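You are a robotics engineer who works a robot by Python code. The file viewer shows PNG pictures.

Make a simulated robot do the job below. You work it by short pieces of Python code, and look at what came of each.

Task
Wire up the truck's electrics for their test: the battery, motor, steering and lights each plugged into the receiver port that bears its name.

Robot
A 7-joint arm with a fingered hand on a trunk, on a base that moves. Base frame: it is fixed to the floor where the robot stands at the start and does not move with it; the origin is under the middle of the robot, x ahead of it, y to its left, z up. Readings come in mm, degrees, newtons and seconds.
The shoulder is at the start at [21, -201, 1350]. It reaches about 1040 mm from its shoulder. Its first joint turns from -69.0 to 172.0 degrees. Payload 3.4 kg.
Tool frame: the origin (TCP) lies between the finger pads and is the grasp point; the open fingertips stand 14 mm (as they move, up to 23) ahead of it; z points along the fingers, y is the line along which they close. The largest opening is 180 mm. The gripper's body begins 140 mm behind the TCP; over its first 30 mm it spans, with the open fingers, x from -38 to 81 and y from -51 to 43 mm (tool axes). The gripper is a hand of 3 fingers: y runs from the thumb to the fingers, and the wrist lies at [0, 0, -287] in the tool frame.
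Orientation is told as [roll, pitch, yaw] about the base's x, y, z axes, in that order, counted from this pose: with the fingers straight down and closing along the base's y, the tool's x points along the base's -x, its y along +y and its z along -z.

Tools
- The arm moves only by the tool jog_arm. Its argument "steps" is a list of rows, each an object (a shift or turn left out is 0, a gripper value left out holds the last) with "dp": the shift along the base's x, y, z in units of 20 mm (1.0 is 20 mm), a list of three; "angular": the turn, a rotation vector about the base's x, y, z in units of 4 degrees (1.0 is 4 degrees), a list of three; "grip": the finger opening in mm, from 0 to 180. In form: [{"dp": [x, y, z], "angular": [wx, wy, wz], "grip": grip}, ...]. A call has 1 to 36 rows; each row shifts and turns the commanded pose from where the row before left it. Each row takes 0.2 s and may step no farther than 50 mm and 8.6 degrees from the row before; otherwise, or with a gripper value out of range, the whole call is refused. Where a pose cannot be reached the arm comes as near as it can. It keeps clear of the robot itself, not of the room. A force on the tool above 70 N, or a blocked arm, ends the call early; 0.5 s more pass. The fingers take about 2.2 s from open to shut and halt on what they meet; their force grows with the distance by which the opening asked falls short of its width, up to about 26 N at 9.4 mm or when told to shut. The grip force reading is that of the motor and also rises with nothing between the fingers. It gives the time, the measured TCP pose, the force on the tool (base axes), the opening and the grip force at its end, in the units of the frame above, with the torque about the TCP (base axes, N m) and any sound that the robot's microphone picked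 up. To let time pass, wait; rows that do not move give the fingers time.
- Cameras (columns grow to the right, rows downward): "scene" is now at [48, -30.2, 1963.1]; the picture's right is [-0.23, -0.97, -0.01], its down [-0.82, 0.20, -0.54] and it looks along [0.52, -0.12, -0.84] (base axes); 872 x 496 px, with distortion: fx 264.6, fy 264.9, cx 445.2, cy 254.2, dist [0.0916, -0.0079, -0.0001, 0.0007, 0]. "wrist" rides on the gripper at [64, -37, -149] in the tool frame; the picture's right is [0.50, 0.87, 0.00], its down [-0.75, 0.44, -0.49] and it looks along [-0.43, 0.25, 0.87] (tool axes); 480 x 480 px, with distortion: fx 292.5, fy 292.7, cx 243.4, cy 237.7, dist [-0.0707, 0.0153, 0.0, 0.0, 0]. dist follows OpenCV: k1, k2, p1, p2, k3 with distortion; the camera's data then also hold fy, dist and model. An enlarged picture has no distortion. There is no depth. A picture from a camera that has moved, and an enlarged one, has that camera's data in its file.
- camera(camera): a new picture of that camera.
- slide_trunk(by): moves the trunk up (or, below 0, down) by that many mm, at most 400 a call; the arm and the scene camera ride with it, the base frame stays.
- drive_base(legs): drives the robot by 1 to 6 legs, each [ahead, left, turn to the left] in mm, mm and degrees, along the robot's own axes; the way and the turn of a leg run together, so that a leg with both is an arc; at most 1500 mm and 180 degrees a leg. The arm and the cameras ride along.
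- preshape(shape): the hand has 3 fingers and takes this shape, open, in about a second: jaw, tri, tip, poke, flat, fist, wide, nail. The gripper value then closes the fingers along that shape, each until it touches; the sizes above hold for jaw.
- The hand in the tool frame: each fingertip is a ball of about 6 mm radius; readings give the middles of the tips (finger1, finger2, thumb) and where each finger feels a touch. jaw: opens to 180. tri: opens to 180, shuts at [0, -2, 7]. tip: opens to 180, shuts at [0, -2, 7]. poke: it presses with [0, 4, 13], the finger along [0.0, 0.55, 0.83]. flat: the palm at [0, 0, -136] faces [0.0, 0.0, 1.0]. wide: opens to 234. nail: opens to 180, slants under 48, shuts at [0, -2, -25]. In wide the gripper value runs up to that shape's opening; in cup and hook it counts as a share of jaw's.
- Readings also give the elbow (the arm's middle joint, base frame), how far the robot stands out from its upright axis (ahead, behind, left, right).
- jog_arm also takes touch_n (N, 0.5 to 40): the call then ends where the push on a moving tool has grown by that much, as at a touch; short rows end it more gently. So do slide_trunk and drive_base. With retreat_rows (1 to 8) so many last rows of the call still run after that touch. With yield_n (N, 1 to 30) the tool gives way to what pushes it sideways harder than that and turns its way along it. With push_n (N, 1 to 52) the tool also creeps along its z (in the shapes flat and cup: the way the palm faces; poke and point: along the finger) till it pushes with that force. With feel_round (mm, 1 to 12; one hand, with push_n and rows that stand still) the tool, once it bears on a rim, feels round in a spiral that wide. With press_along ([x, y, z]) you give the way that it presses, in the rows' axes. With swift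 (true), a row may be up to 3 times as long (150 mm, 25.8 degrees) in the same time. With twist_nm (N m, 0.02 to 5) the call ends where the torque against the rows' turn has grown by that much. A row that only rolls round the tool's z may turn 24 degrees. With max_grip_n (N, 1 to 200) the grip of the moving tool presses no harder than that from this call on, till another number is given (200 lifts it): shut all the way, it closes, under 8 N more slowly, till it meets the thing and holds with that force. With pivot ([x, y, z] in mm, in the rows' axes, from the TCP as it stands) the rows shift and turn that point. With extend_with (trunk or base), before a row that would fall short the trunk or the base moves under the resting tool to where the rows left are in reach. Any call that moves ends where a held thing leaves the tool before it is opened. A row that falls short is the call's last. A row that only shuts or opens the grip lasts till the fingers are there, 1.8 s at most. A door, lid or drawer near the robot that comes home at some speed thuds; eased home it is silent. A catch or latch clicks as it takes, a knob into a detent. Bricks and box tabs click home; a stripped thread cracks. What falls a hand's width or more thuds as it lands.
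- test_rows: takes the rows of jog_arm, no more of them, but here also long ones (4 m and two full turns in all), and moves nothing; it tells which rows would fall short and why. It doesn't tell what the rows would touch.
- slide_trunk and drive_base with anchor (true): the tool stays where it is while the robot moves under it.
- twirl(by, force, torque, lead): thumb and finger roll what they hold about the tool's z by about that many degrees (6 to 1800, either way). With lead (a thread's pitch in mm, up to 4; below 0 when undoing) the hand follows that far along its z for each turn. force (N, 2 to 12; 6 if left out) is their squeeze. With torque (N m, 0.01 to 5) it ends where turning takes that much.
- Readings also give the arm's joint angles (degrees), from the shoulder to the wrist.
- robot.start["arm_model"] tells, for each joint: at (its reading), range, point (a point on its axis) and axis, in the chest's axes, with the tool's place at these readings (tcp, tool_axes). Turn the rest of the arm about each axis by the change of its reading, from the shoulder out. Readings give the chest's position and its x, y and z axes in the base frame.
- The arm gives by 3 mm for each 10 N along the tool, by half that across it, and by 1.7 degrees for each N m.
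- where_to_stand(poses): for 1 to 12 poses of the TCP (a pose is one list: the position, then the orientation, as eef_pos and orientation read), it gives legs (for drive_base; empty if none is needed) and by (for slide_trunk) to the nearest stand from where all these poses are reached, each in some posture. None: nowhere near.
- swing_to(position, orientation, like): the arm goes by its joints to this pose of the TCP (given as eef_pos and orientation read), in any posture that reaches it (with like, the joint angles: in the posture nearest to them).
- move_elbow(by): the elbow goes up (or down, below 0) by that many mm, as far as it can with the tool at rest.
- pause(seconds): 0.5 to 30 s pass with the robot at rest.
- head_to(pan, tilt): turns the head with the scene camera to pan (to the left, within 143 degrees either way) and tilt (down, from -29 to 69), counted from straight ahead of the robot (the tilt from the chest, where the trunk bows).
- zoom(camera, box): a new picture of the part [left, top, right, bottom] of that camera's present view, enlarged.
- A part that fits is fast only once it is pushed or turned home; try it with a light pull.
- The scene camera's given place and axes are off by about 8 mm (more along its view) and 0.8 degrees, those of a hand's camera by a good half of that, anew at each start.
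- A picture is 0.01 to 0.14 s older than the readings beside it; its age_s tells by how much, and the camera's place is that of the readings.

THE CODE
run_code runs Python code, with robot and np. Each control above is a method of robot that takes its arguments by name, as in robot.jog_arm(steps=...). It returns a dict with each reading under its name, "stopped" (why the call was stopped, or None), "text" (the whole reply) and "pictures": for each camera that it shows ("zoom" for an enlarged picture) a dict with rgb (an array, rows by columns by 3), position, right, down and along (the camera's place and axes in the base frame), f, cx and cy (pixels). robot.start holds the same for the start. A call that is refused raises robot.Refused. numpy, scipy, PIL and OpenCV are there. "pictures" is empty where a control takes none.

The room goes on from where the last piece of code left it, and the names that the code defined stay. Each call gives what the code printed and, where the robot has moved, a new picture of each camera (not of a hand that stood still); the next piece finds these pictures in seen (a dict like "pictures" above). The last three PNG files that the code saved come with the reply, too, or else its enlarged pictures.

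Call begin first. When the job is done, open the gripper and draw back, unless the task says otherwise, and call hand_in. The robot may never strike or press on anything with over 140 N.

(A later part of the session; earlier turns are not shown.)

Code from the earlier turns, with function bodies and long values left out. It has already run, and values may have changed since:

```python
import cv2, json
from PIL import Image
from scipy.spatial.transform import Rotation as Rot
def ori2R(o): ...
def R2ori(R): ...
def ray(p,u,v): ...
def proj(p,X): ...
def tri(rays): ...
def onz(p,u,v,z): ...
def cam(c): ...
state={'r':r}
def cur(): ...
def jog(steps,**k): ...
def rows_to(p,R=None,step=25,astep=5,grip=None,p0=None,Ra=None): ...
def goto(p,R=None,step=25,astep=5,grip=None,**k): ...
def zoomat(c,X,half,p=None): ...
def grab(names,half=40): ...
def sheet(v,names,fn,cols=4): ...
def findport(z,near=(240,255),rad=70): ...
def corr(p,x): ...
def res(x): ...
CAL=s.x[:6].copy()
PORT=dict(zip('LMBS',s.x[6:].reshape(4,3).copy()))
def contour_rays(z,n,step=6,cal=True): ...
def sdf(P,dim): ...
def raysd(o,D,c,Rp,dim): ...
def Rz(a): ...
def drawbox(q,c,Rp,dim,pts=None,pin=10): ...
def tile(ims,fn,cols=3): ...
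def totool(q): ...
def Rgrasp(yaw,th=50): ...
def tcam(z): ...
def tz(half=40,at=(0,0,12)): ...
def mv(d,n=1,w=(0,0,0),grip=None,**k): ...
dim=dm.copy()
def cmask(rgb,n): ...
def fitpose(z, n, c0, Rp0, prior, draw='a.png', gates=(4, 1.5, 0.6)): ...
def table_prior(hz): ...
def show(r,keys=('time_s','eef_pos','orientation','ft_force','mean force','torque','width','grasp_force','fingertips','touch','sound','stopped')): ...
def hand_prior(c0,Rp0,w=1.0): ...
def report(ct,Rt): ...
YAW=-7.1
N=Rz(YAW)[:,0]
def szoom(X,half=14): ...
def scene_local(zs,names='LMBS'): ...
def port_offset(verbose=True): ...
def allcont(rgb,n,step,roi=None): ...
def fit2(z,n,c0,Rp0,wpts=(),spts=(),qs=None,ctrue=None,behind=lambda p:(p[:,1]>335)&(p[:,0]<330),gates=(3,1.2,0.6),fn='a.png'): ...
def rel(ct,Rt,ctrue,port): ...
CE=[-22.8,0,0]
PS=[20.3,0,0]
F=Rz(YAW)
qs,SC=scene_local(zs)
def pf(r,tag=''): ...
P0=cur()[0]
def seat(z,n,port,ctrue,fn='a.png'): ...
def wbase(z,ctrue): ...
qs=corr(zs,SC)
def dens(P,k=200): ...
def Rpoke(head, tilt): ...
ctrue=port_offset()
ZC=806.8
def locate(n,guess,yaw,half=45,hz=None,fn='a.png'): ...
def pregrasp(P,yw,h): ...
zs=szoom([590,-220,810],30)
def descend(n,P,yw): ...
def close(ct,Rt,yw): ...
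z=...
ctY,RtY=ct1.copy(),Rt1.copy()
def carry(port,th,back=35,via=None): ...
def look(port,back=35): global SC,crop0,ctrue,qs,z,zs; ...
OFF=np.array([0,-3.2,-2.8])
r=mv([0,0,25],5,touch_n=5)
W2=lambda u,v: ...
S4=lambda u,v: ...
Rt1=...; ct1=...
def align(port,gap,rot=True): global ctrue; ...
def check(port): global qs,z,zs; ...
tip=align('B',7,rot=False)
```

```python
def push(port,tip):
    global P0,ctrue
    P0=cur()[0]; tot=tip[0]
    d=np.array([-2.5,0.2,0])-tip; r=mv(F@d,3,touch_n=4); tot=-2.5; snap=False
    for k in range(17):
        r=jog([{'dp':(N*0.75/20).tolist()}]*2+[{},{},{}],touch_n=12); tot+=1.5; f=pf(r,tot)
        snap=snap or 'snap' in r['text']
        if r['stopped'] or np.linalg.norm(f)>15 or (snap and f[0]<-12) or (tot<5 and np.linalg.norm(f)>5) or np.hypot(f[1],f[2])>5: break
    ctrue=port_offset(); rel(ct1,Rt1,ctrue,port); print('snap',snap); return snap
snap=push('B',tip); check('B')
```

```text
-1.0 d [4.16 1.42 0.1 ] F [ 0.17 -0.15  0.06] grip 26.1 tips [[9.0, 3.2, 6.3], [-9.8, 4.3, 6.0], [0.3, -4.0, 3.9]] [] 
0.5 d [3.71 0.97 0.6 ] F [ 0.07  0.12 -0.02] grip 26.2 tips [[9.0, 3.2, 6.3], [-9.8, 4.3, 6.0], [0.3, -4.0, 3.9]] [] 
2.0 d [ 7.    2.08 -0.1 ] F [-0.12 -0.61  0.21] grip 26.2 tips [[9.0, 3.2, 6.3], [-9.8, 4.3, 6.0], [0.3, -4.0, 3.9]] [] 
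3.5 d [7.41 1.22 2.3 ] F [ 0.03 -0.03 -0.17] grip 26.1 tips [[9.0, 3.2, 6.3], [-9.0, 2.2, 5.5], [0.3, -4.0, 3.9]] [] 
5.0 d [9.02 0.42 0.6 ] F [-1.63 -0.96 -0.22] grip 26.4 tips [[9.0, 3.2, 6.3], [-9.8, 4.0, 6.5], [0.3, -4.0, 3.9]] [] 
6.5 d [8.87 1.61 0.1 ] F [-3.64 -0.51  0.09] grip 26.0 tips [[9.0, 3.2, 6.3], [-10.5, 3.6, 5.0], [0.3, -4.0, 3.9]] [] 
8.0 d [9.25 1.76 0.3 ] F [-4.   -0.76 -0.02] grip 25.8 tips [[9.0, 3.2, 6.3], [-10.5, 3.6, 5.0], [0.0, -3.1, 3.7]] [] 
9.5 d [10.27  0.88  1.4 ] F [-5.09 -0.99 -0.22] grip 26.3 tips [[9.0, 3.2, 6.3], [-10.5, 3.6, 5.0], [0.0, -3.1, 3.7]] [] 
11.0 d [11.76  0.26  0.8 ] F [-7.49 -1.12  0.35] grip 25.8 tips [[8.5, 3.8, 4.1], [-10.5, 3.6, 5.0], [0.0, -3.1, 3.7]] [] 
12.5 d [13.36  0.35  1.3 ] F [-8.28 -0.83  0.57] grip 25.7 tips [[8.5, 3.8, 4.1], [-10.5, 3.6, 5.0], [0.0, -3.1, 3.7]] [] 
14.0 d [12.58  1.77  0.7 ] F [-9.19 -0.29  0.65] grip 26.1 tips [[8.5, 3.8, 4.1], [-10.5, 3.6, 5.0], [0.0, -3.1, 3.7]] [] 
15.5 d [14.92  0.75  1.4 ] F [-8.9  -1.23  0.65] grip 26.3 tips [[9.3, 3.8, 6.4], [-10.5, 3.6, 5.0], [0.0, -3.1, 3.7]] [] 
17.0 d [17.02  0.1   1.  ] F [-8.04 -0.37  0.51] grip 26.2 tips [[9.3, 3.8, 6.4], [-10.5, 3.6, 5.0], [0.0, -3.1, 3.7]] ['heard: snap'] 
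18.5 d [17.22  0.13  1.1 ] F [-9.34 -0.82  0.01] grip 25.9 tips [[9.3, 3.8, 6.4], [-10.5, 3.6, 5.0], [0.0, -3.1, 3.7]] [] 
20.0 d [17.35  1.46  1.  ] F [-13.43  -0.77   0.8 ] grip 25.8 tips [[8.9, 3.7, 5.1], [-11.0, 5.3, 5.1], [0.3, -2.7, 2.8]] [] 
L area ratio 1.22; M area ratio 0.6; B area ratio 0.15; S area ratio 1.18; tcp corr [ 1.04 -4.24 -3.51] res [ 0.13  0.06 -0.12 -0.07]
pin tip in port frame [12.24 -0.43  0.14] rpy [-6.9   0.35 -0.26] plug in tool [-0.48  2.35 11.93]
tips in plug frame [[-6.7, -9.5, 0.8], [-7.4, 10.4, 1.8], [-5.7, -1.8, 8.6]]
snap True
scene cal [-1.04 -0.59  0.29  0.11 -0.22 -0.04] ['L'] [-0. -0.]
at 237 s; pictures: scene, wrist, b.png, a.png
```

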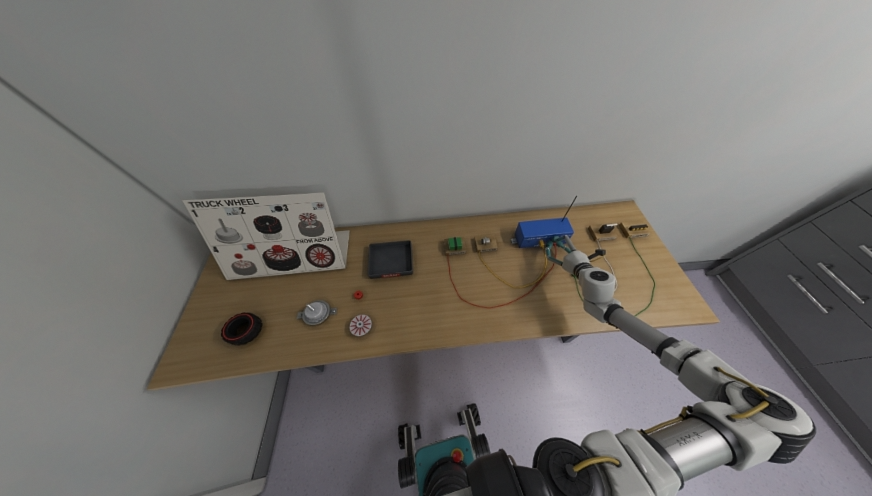

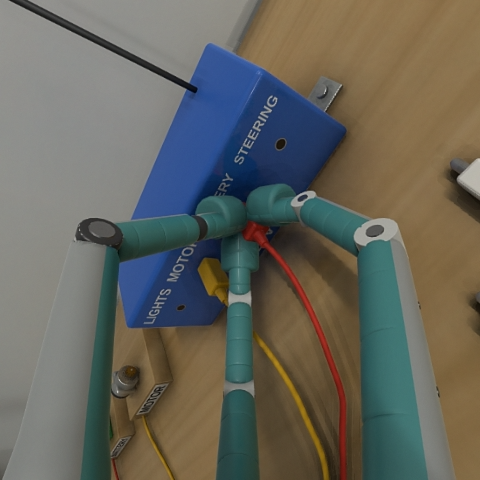

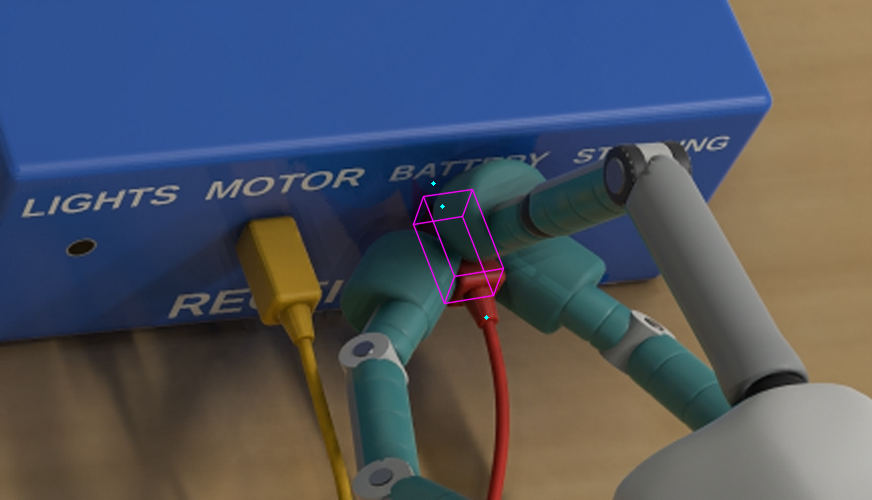

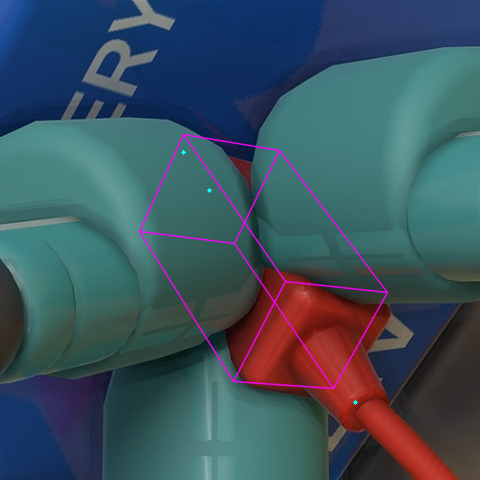

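```python
def release(n,port):
    global z,ctrue
    for k in range(14):
        r=jog([{'dp':(-N*0.5/20).tolist()}]*2+[{},{},{}]); f=F.T@np.array(r['mean force']); print(round(f[0],1),end=' ')
        if 'heard' in r['text']: print(r['text'])
        if f[0]>0.8: break
    r=jog([{'dp':(N*0.6/20).tolist()}]+[{},{}]); pf(r)
    r=jog([{'grip':24},{},{}]); pf(r)
    z=tz(45); ctrue=port_offset()
    try: seat(z,n,port,ctrue)
    except Exception as e: print(e)
    r=mv(F@[-8,0,24],6,touch_n=4); show(r,('eef_pos','ft_force','stopped'))
    r=mv(F@[-25,0,45],5,touch_n=4); show(r,('eef_pos','ft_force','stopped'))
release('R','B')
r=goto([560,-330,900],Rgrasp(-10,35),grip=120); state['r']=robot.pause(seconds=0.5); show(state['r'])
zs=szoom([560,-300,810],48); Image.fromarray(zs['rgb']).save('b.png')
```

```text
-10.8 -9.8 -5.8 -4.8 -2.8 -0.7 1.1  d [16.55  0.65  0.9 ] F [ 0.14 -2.1  -0.77] grip 26.3 tips [[9.7, 3.6, 5.1], [-8.3, 4.2, 4.5], [0.0, -2.5, 3.9]] [] 
 d [16.71  0.97  1.2 ] F [-0.43 -0.49 -0.16] grip 0.1 tips [[15.3, 8.3, 7.2], [-14.6, 9.1, 6.7], [0.7, -17.0, 7.1]] [] 
L area ratio 1.23; S area ratio 1.19; tcp corr [ 0.91 -3.02 -3.57] res [ 0.12  0.05 -0.12 -0.05]
fit rms 0.142 n 113
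R B body front in port frame [ 0.7   0.25 -0.7 ] rpy [-0.27  0.38 -0.17]
{'eef_pos': [672.3, -245.8, 877.4], 'ft_force': [-0.6, 0.4, 0.1], 'stopped': None}
{'eef_pos': [648.2, -243.3, 923.5], 'ft_force': [0.5, 0.5, -1.1], 'stopped': None}
{'time_s': 256.1, 'eef_pos': [561.6, -328.4, 901.3], 'orientation': [-35.1, -0.1, 80.3], 'ft_force': [-0.2, 0.7, 0.9], 'mean force': [0.03, -0.08, -0.08], 'torque': [0.02, 0.0, 0.02], 'width': 119.2, 'grasp_force': 0.1, 'fingertips': [[56.9, 33.5, 6.7], [-56.8, 32.7, 7.3], [0.2, -66.1, 6.5]], 'stopped': None}
at 256 s; pictures: scene, wrist, a.png, b.png
```

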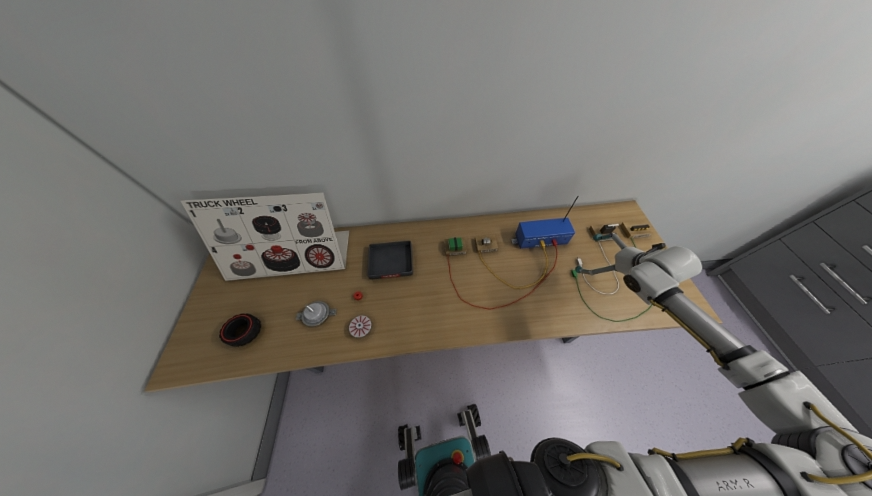

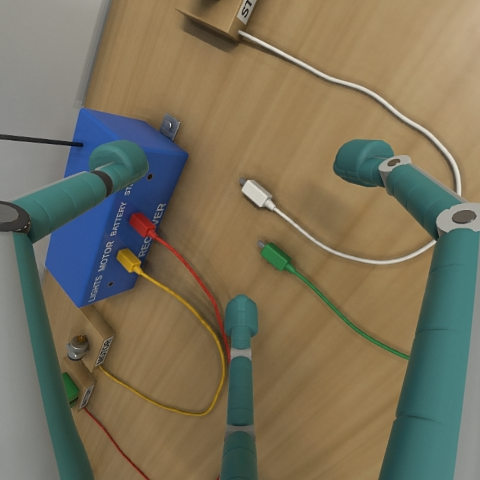

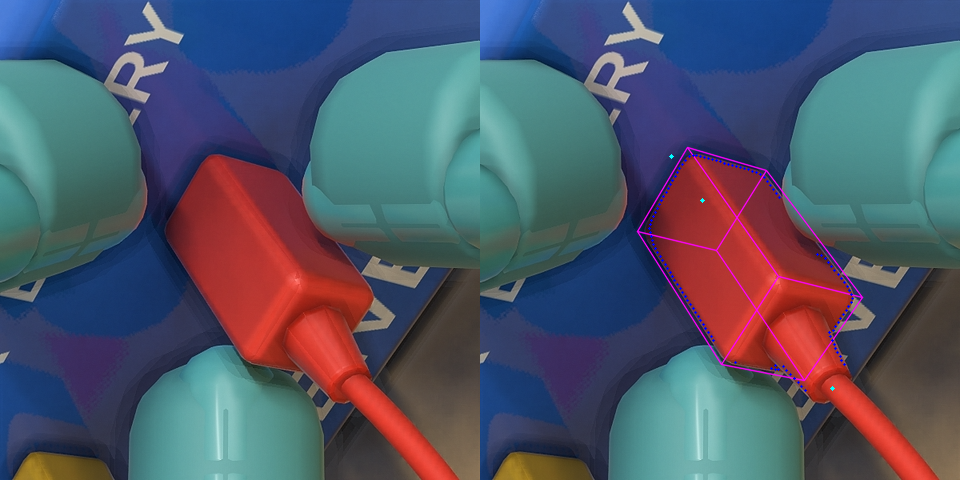

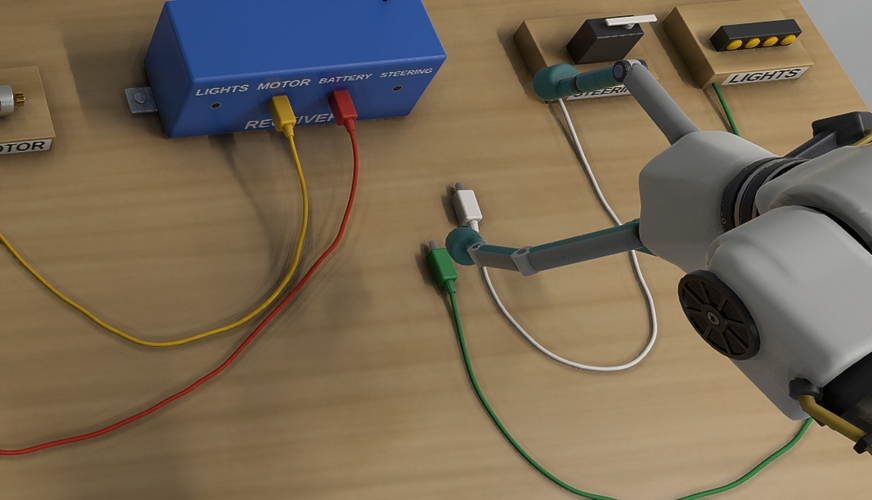

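```python
P,yw,_,_=locate('G',[559,-284,ZC],-8)
Rg=Rgrasp(yw)
r=goto(pregrasp(P,yw,55),Rg,grip=28,step=10,astep=3); r=jog([{},{},{}])
r=goto(pregrasp(P,yw,16),Rg,step=6,touch_n=3); state['r']=robot.pause(seconds=0.5); show(state['r']); print(r['joint angles'])
P,yw,ct,Rt=locate('G',P,yw,fn='c.png')
a=(np.array([0,0,7])-ct)@Rt; r=mv(Rz(yw)@[-3-a[0],-a[1],22-a[2]])
P,yw,ct,Rt=descend('G',P,yw)
```

```text
fit rms 0.081 n 104
G at [ 562.59 -281.75  806.8 ] yaw -7.6 axis pt in plug frame [  9.2  -46.52  88.76]
{'time_s': 261.1, 'eef_pos': [556.0, -281.9, 834.4], 'orientation': [-49.9, 0.1, 82.4], 'ft_force': [0.0, 0.1, 0.4], 'mean force': [0.07, 0.21, 0.19], 'torque': [0.01, 0.0, 0.0], 'width': 28.0, 'grasp_force': 0.1, 'fingertips': [[17.8, 10.6, 7.0], [-17.8, 10.7, 6.9], [0.1, -21.1, 8.3]], 'stopped': None}
[69.9, 106.1, -93.7, 115.7, 28.0, -18.3, -114.0]
fit rms 0.109 n 102
G at [ 563.22 -282.94  806.82] yaw -8.0 axis pt in plug frame [-1.67  0.01 23.09]
{'time_s': 266.3, 'eef_pos': [553.7, -280.0, 818.3], 'orientation': [-49.9, 0.1, 82.4], 'ft_force': [0.0, 0.0, 1.9], 'torque': [0.0, 0.0, -0.02], 'width': 23.7, 'grasp_force': 0.0, 'fingertips': [[15.6, 8.5, 6.7], [-15.6, 7.3, 8.1], [0.3, -17.7, 6.4]], 'touch': [[13.9, 11.9, 14.5], [-14.2, 12.6, 15.0], None], 'stopped': "stopped in row 14: the force on the tool changed by as much as was asked; the commanded pose now lies on the row's line, as far along as the tool got"}
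fit rms 0.081 n 128
G at [ 561.29 -281.89  807.01] yaw -8.0 axis pt in plug frame [-2.15  0.47  7.29]
at 267 s; pictures: scene, wrist, a.png, c.png
```

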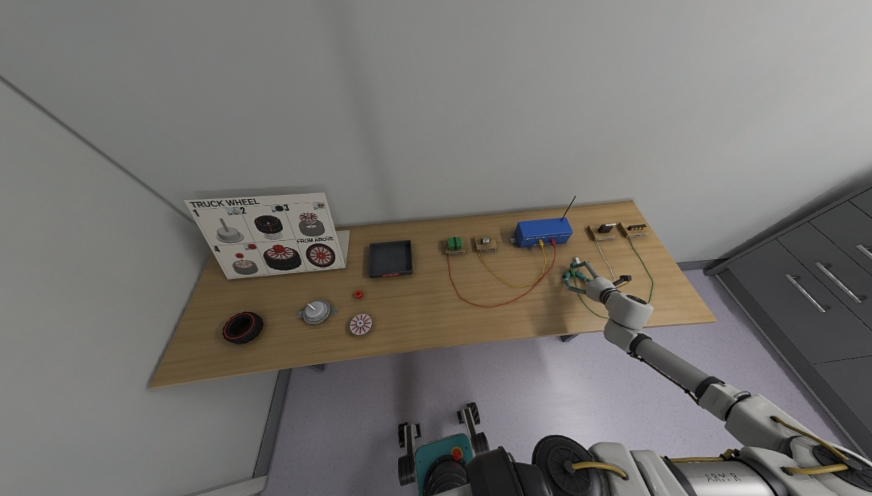

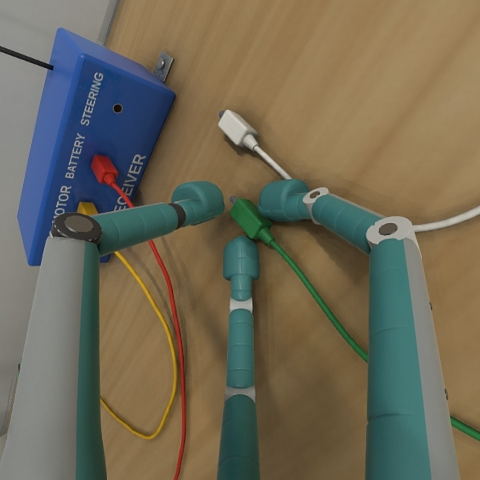

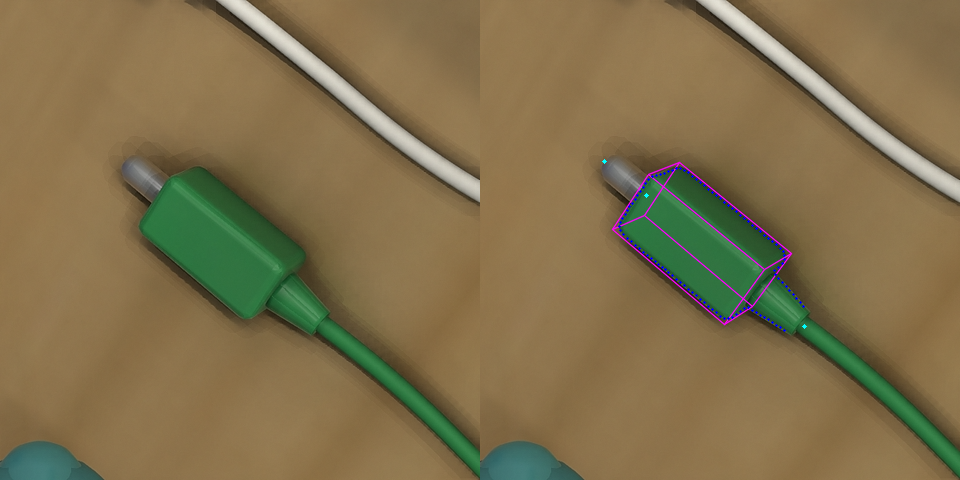

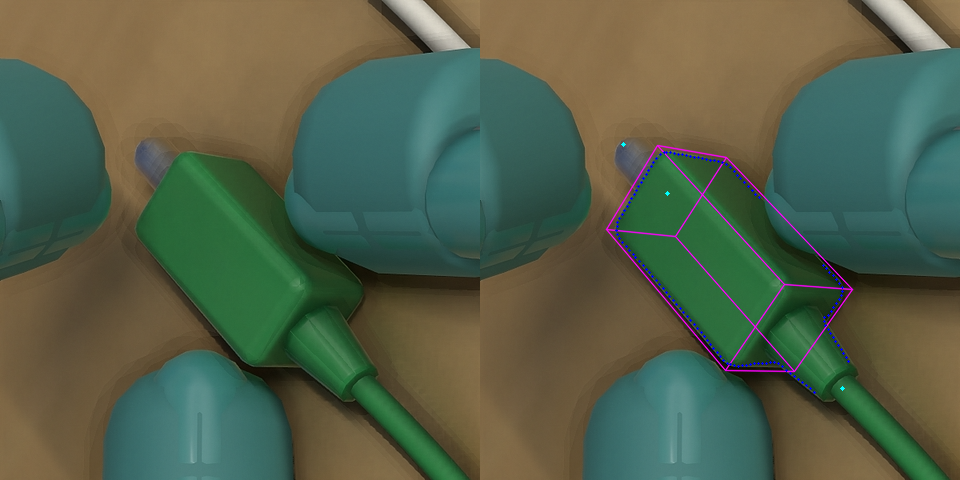

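```python
r=mv([-0.5,-0.4,0],grip=20); r=mv([0,0,-1.0],2)
r=jog([{'grip':13},{},{}]); r=jog([{'grip':8},{},{}]); show(r,('width','grasp_force','touch','stopped'))
r=mv([0,0,3],2); r=mv([-20,34,0],12,w=[0,0,8],touch_n=4); show(r,('eef_pos','width','grasp_force','ft_force','stopped'))
r=mv([0,0,-3],5,touch_n=2); show(r,('eef_pos','width','grasp_force','ft_force','stopped'))
r=jog([{'grip':12},{}]); r=mv([0,0,1],grip=17); r=mv([0,0,1.5],2,grip=24); r=jog([{},{}])
r=mv([0,0,16],5,touch_n=3); state['r']=robot.pause(seconds=0.5)
PG,ywG,_,_=locate('G',[542,-248,ZC],0,fn='c.png')
r=mv([0,0,35],4)
Rg=Rgrasp(-11.5); P=np.array([605,-325,ZC]); yw=-11.5
r=goto(pregrasp(P,yw,50),Rg,grip=28,step=10,astep=3); r=jog([{},{},{}])
r=goto(pregrasp(P,yw,18),Rg,step=6,touch_n=3); state['r']=robot.pause(seconds=0.5); show(state['r']); print(r['joint angles'])
P,yw,ct,Rt=locate('W',P,yw,fn='a.png')
```

```text
{'width': 9.8, 'grasp_force': 5.1, 'touch': [[5.8, 4.2, 6.6], [-6.2, 4.5, 7.2], [0.0, -1.8, 7.6]], 'stopped': None}
{'eef_pos': [532.5, -247.3, 820.7], 'width': 9.0, 'grasp_force': 4.0, 'ft_force': [-0.5, 0.1, 0.6], 'stopped': None}
{'eef_pos': [532.1, -247.5, 818.9], 'width': 10.3, 'grasp_force': 6.3, 'ft_force': [-0.2, 0.1, 0.5], 'stopped': None}
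fit rms 0.128 n 98
G at [ 544.62 -245.94  806.82] yaw 1.9 axis pt in plug frame [-6.39 -2.03 25.98]
{'time_s': 288.6, 'eef_pos': [596.6, -323.5, 835.8], 'orientation': [-50.0, 0.1, 78.6], 'ft_force': [-0.4, -0.3, 0.5], 'mean force': [0.21, 0.1, -0.09], 'torque': [-0.01, -0.03, 0.01], 'width': 28.2, 'grasp_force': 0.1, 'fingertips': [[18.8, 9.6, 6.9], [-17.7, 10.0, 6.7], [0.3, -21.3, 7.3]], 'stopped': None}
[49.5, 100.8, -73.2, 106.2, 31.9, -17.3, -111.7]
fit rms 0.152 n 96
W at [ 603.8  -324.29  806.84] yaw -11.8 axis pt in plug frame [-1.19 -0.73 24.5 ]
at 289 s; pictures: scene, wrist, c.png, a.png
```

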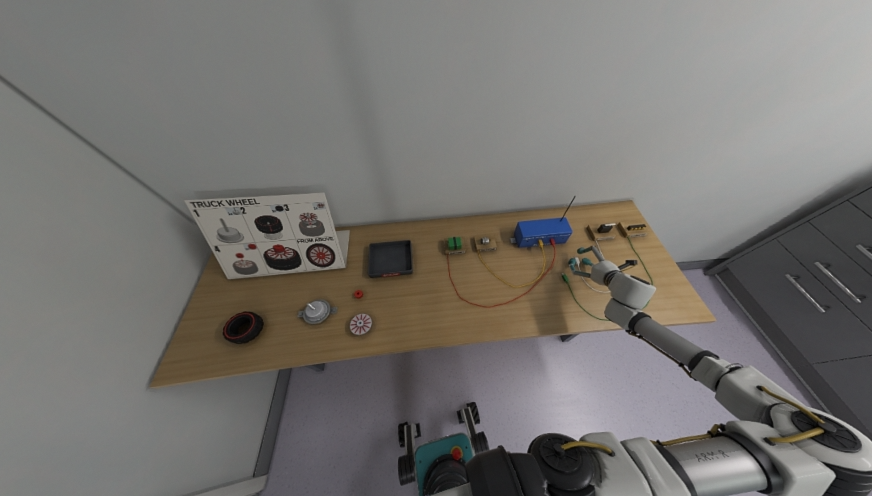

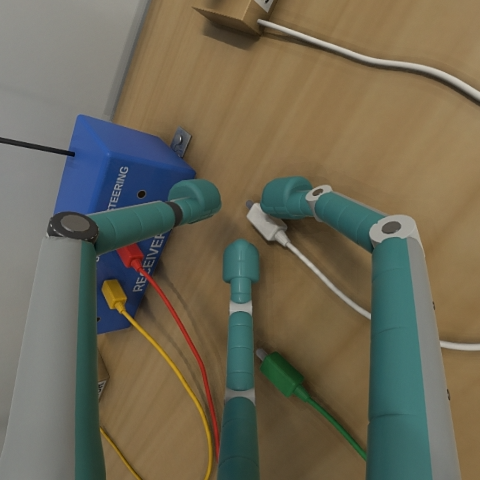

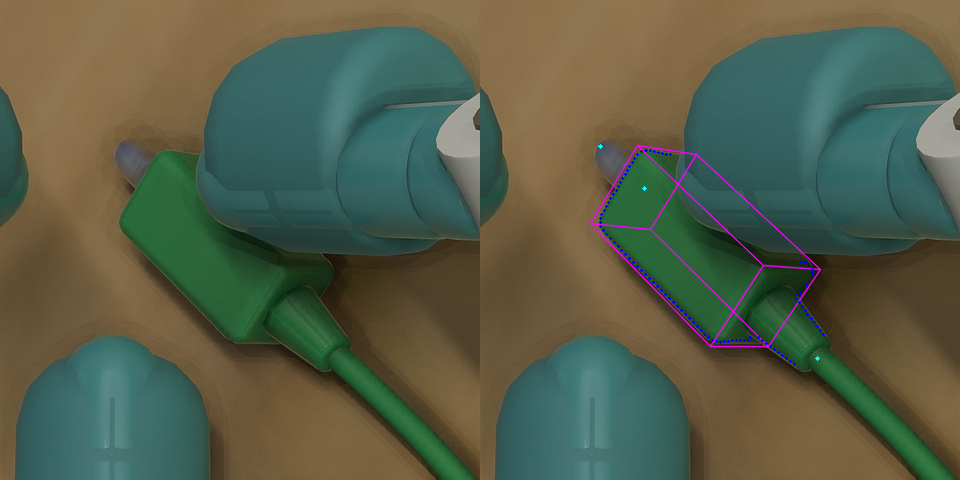

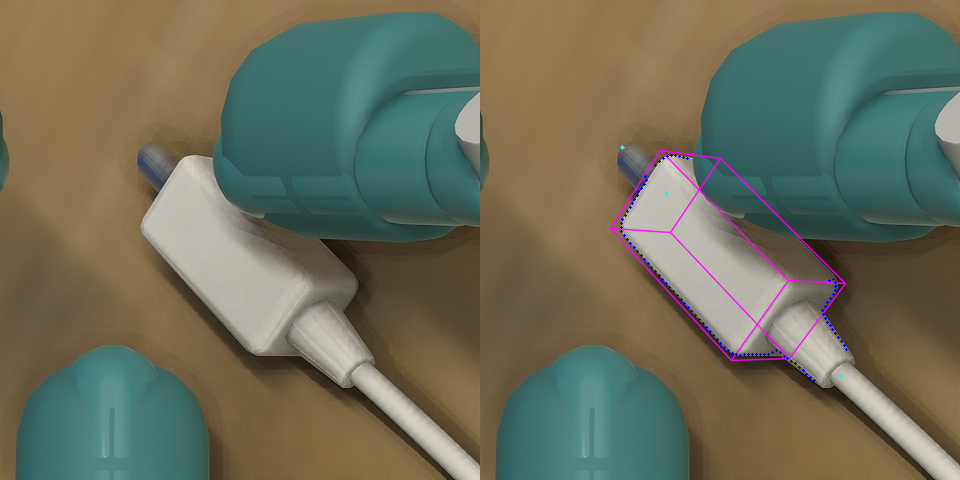

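```python
r=mv([0,0,35],4)
r=robot.drive_base(legs=[[0,-100,0]],anchor=True); state['r']=r; show(r,('eef_pos','orientation','robot x, y, heading','joint angles','stopped'))
Rg=Rgrasp(yw)
r=goto(pregrasp(P,yw,40),Rg,step=6,touch_n=3); state['r']=robot.pause(seconds=0.5)
r=goto(pregrasp(P,yw,18),Rg,step=6,touch_n=3); state['r']=robot.pause(seconds=0.5)
P,yw,ct,Rt=locate('W',P,yw,fn='a.png')
a=(np.array([0,0,7])-ct)@Rt; r=mv(Rz(yw)@[-3.3-a[0],-a[1],22-a[2]])
P,yw,ct,Rt=descend('W',P,yw)
a=(np.array([0,0,7])-ct)@Rt
if abs(a[1])<2.5 and abs(a[0]+3)<3 and cur()[0][2]<820.5:
    close(ct,Rt,yw)
    z=tz(40); Image.fromarray(z['rgb']).save('a.png')
```

```text
{'eef_pos': [596.9, -321.5, 873.4], 'orientation': [-50.0, 0.2, 78.6], 'robot x, y, heading': [-3.1, 238.9, 0.2], 'joint angles': [51.2, 101.6, -69.6, 121.8, 27.2, -32.5, -104.4], 'stopped': None}
fit rms 0.107 n 98
W at [ 604.27 -323.97  806.83] yaw -11.5 axis pt in plug frame [-2.88  0.33 24.4 ]
{'time_s': 301.7, 'eef_pos': [595.0, -322.6, 817.5], 'orientation': [-50.0, 0.1, 78.1], 'ft_force': [-0.4, -0.7, 1.9], 'torque': [-0.02, 0.0, 0.03], 'width': 22.9, 'grasp_force': 0.1, 'fingertips': [[16.2, 8.9, 8.4], [-15.7, 10.1, 7.1], [0.5, -18.2, 7.3]], 'touch': [[13.9, 11.1, 15.0], [-12.2, 12.2, 15.0], None], 'stopped': "stopped in row 14: the force on the tool changed by as much as was asked; the commanded pose now lies on the row's line, as far along as the tool got"}
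fit rms 0.163 n 126
W at [ 604.4  -324.52  805.84] yaw -11.8 axis pt in plug frame [-3.95 -0.27  7.35]
shift [ 1.38 -0.01  0.  ]
{'time_s': 304.4, 'eef_pos': [597.5, -323.2, 817.6], 'orientation': [-49.7, 0.1, 78.2], 'ft_force': [0.1, 0.4, 0.4], 'torque': [-0.01, -0.03, 0.0], 'width': 18.9, 'grasp_force': 0.1, 'fingertips': [[13.7, 7.7, 6.8], [-13.7, 7.6, 8.4], [-0.2, -16.1, 7.5]], 'touch': [[11.6, 10.9, 15.1], [-12.1, 11.6, 14.9], None], 'stopped': None}
{'time_s': 307.2, 'eef_pos': [596.6, -323.1, 818.0], 'orientation': [-49.8, 0.2, 78.1], 'ft_force': [-0.1, -0.2, 0.0], 'mean force': [0.19, -0.16, 0.32], 'torque': [0.0, 0.02, -0.02], 'width': 9.4, 'grasp_force': 5.0, 'fingertips': [[11.2, 4.2, 7.0], [-10.8, 3.8, 6.4], [0.2, -7.0, 5.6]], 'touch': [[6.7, 3.7, 6.8], [-6.0, 4.7, 6.8], [-0.4, -3.0, 7.7]], 'stopped': None}
{'time_s': 308.7, 'eef_pos': [597.3, -323.8, 825.9], 'orientation': [-49.8, 0.2, 78.1], 'ft_force': [0.2, 0.3, 0.1], 'torque': [0.02, 0.0, 0.01], 'width': 10.0, 'grasp_force': 5.8, 'fingertips': [[11.2, 4.2, 7.0], [-11.0, 3.9, 7.2], [0.1, -7.8, 6.5]], 'touch': [[7.2, 3.8, 6.6], [-6.3, 4.9, 6.9], [-0.1, -2.8, 8.8]], 'stopped': None}
{'time_s': 310.1, 'eef_pos': [597.3, -323.6, 826.2], 'orientation': [-49.8, 0.2, 78.1], 'ft_force': [0.3, -0.4, 0.2], 'mean force': [-0.16, -0.05, -0.02], 'torque': [0.02, 0.01, -0.01], 'width': 10.1, 'grasp_force': 25.9, 'fingertips': [[9.8, 5.0, 6.1], [-8.8, 2.7, 7.0], [0.6, -2.4, 2.9]], 'touch': [[6.7, 4.7, 6.2], [-6.3, 4.3, 7.1], [0.4, 0.9, 5.6]], 'stopped': None}
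at 310 s; pictures: scene, wrist, c.png, a.png
```

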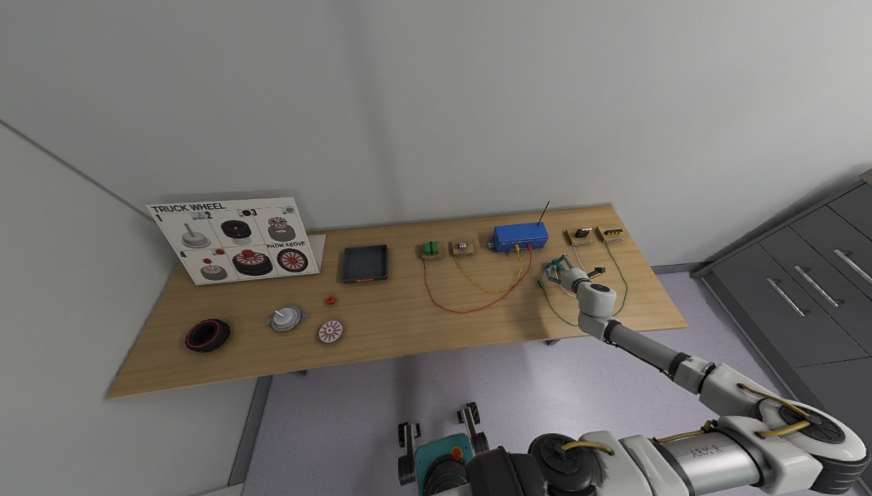

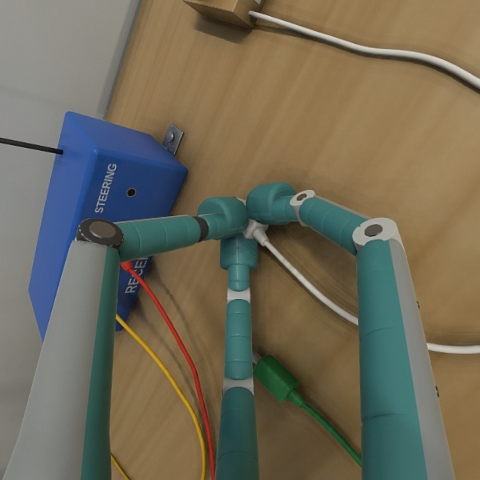

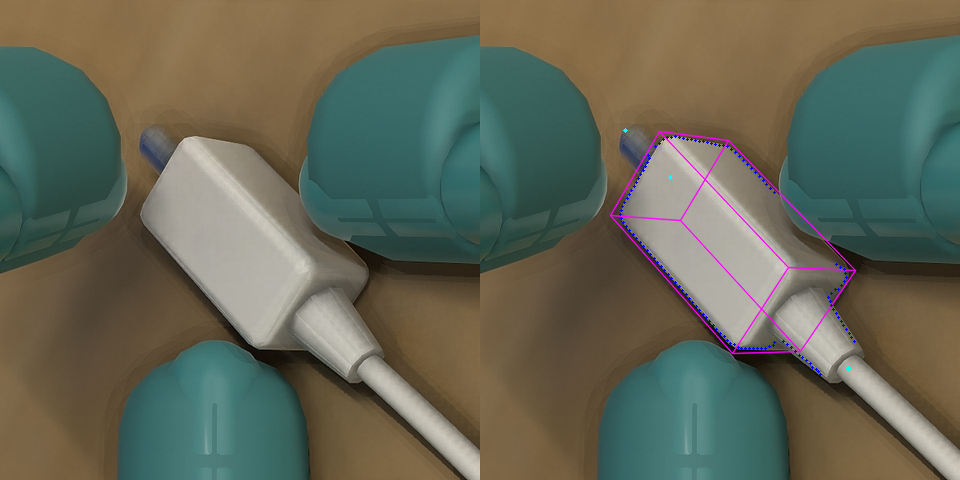

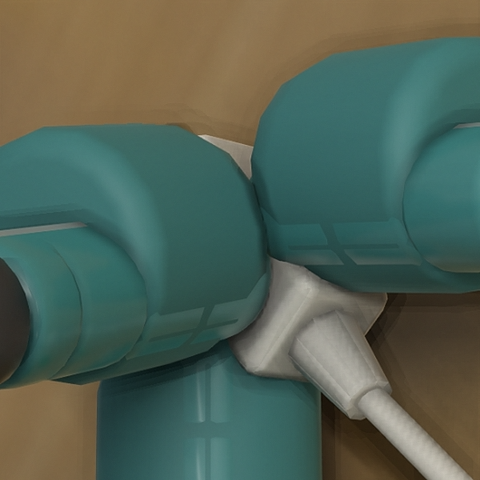

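```python
r=mv([0,0,25],5,touch_n=5); show(r,('eef_pos','ft_force','grasp_force','stopped'))
OFF=np.array([0.4,-3.1,-3.3])
carry('S',62,38); print(state['r']['joint angles']); look('S',38)
```

```text
{'eef_pos': [597.4, -323.0, 852.9], 'ft_force': [-1.0, -0.9, 0.1], 'grasp_force': 26.8, 'stopped': None}
{'time_s': 314.6, 'eef_pos': [625.9, -287.6, 852.6], 'orientation': [-62.3, -0.3, 83.4], 'ft_force': [-0.2, 0.6, -0.5], 'mean force': [-0.23, -0.05, -0.12], 'torque': [0.0, 0.0, -0.03], 'width': 8.2, 'grasp_force': 26.2, 'fingertips': [[9.8, 5.0, 6.1], [-8.6, 4.2, 7.4], [0.3, -3.0, 3.6]], 'touch': [[7.1, 4.8, 5.7], [-6.2, 3.3, 6.7], [-0.6, 1.1, 6.0]], 'stopped': None}
[58.8, 96.7, -86.4, 113.5, -19.3, -24.4, -67.7]
L area ratio 1.21; S area ratio 1.17; tcp corr [ 0.14 -3.13 -3.23] res [ 0.05  0.03 -0.05 -0.03]
scene cal [-0.82 -0.41  0.27  0.08 -0.17 -0.03] ['S'] [-0. -0.]
crop origin [356 218]
at 315 s; pictures: scene, wrist, a.png, b.png
```

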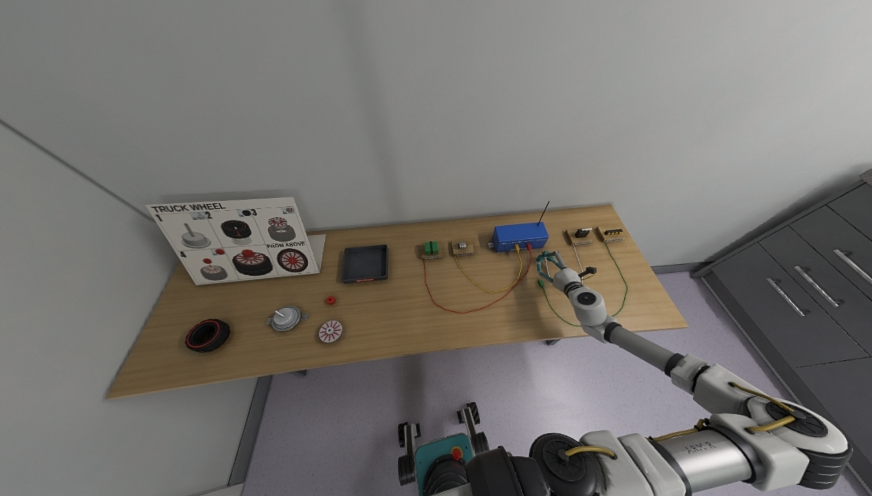

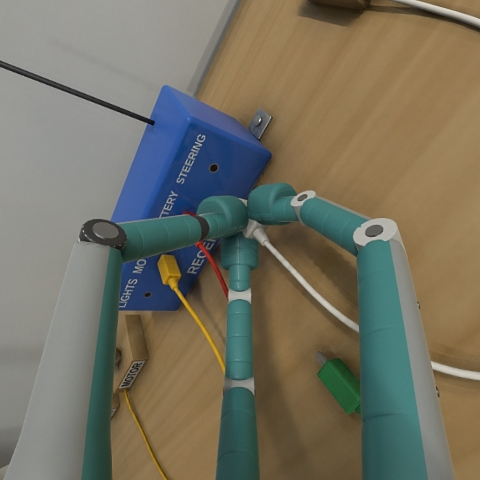

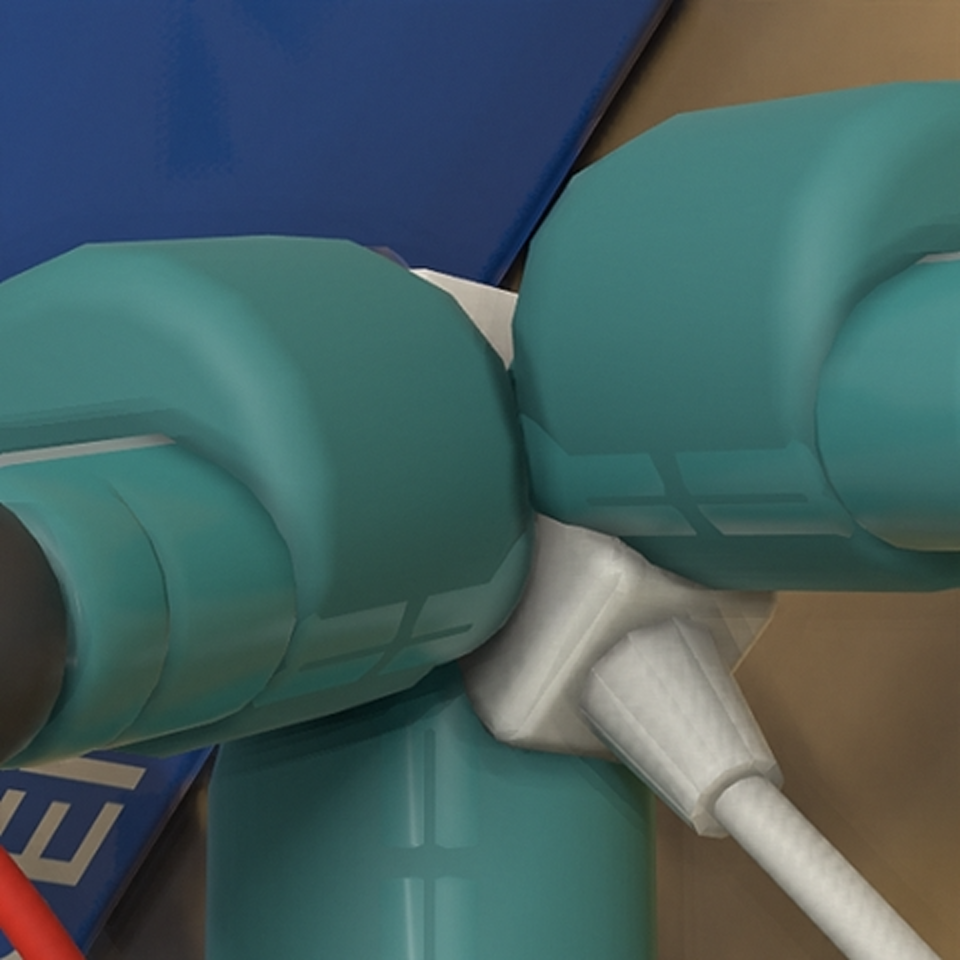

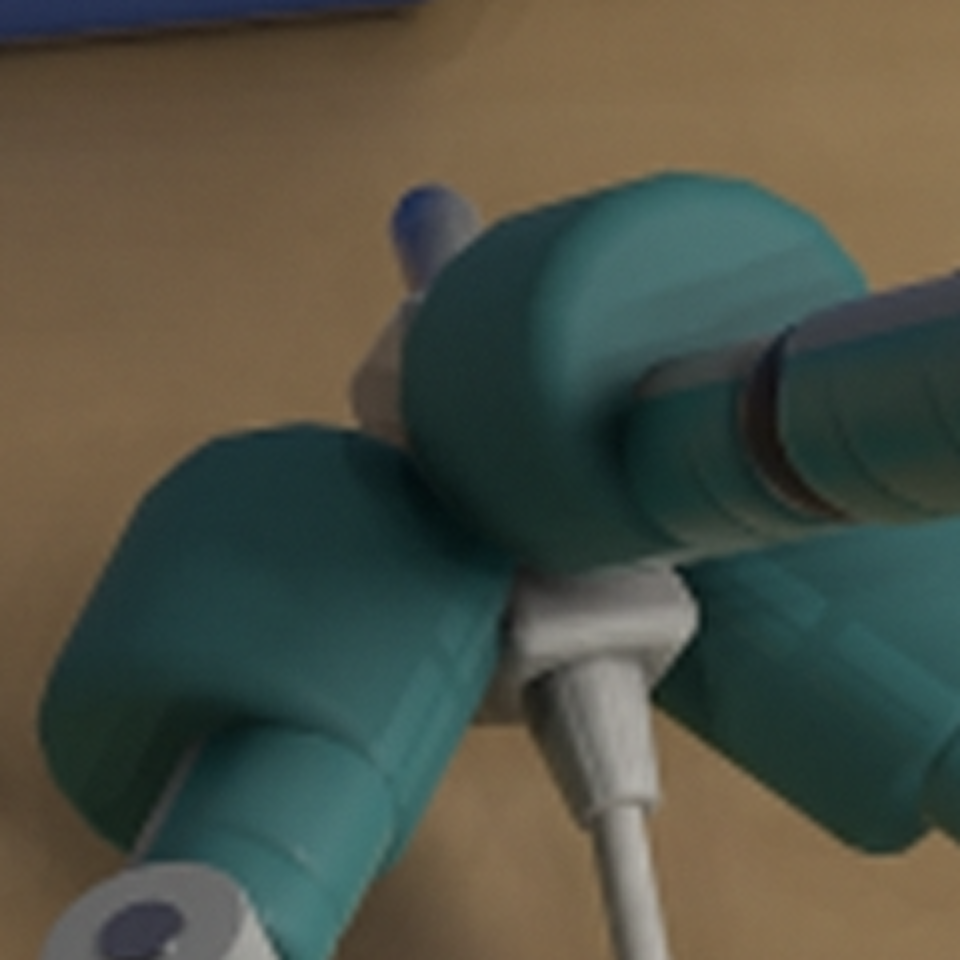

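```python
ct1,Rt1=fit2(z,'W',ctY+[0,-0.5,-0.5],RtY,wpts=[(CE,W2(738,797),0.25)],spts=[(CE,S4(622,808),0.4),(PS,S4(435,228),0.4)],qs=qs,ctrue=ctrue,fn='c.png')
tip=rel(ct1,Rt1,ctrue,'S')
tip=align('S',24); tip=align('S',8,rot=False); check('S')
```

```text
n 75 rms 0.21691865967760973 pt res [ 0.03  0.15  0.43 -1.58 -0.93 -0.71]
sd [0.22 0.33 0.42 4.35 1.12 0.63]
pin tip in port frame [-38.65   0.39  -2.31] rpy [-8.64 -0.69 -0.57] plug in tool [ 0.88  3.14 11.98]
tips in plug frame [[-5.9, -9.1, -0.3], [-4.7, 9.1, 2.7], [-4.5, -1.0, 9.4]]
{'eef_pos': [639.0, -290.9, 856.6], 'orientation': [-61.7, -0.2, 83.9], 'ft_force': [0.8, 0.0, 0.0], 'grasp_force': 26.1, 'stopped': None}
L area ratio 1.23; S area ratio 1.19; tcp corr [ 0.83 -2.81 -3.53] res [ 0.1   0.04 -0.11 -0.05]
pin tip in port frame [-24.71  -0.32   1.37] rpy [-8.85 -0.1  -0.07] plug in tool [ 0.88  3.14 11.98]
tips in plug frame [[-5.6, -9.7, 0.2], [-4.7, 9.1, 2.7], [-4.0, -0.2, 7.4]]
{'eef_pos': [653.8, -292.8, 854.5], 'orientation': [-61.7, -0.2, 83.9], 'ft_force': [-0.2, -0.4, -0.2], 'grasp_force': 26.3, 'stopped': None}
L area ratio 1.23; S area ratio 1.21; tcp corr [ 1.86 -2.43 -3.97] res [ 0.1   0.02 -0.11 -0.03]
pin tip in port frame [-8.8  -0.06 -1.18] rpy [-8.85 -0.1  -0.07] plug in tool [ 0.88  3.14 11.98]
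tips in plug frame [[-5.6, -9.7, 0.2], [-4.7, 9.1, 2.7], [-4.0, -0.2, 7.4]]
scene cal [-0.81 -0.41  0.27  0.08 -0.17 -0.03] ['S'] [-0. -0.]
at 319 s; pictures: scene, wrist, c.png, b.png, a.png
```

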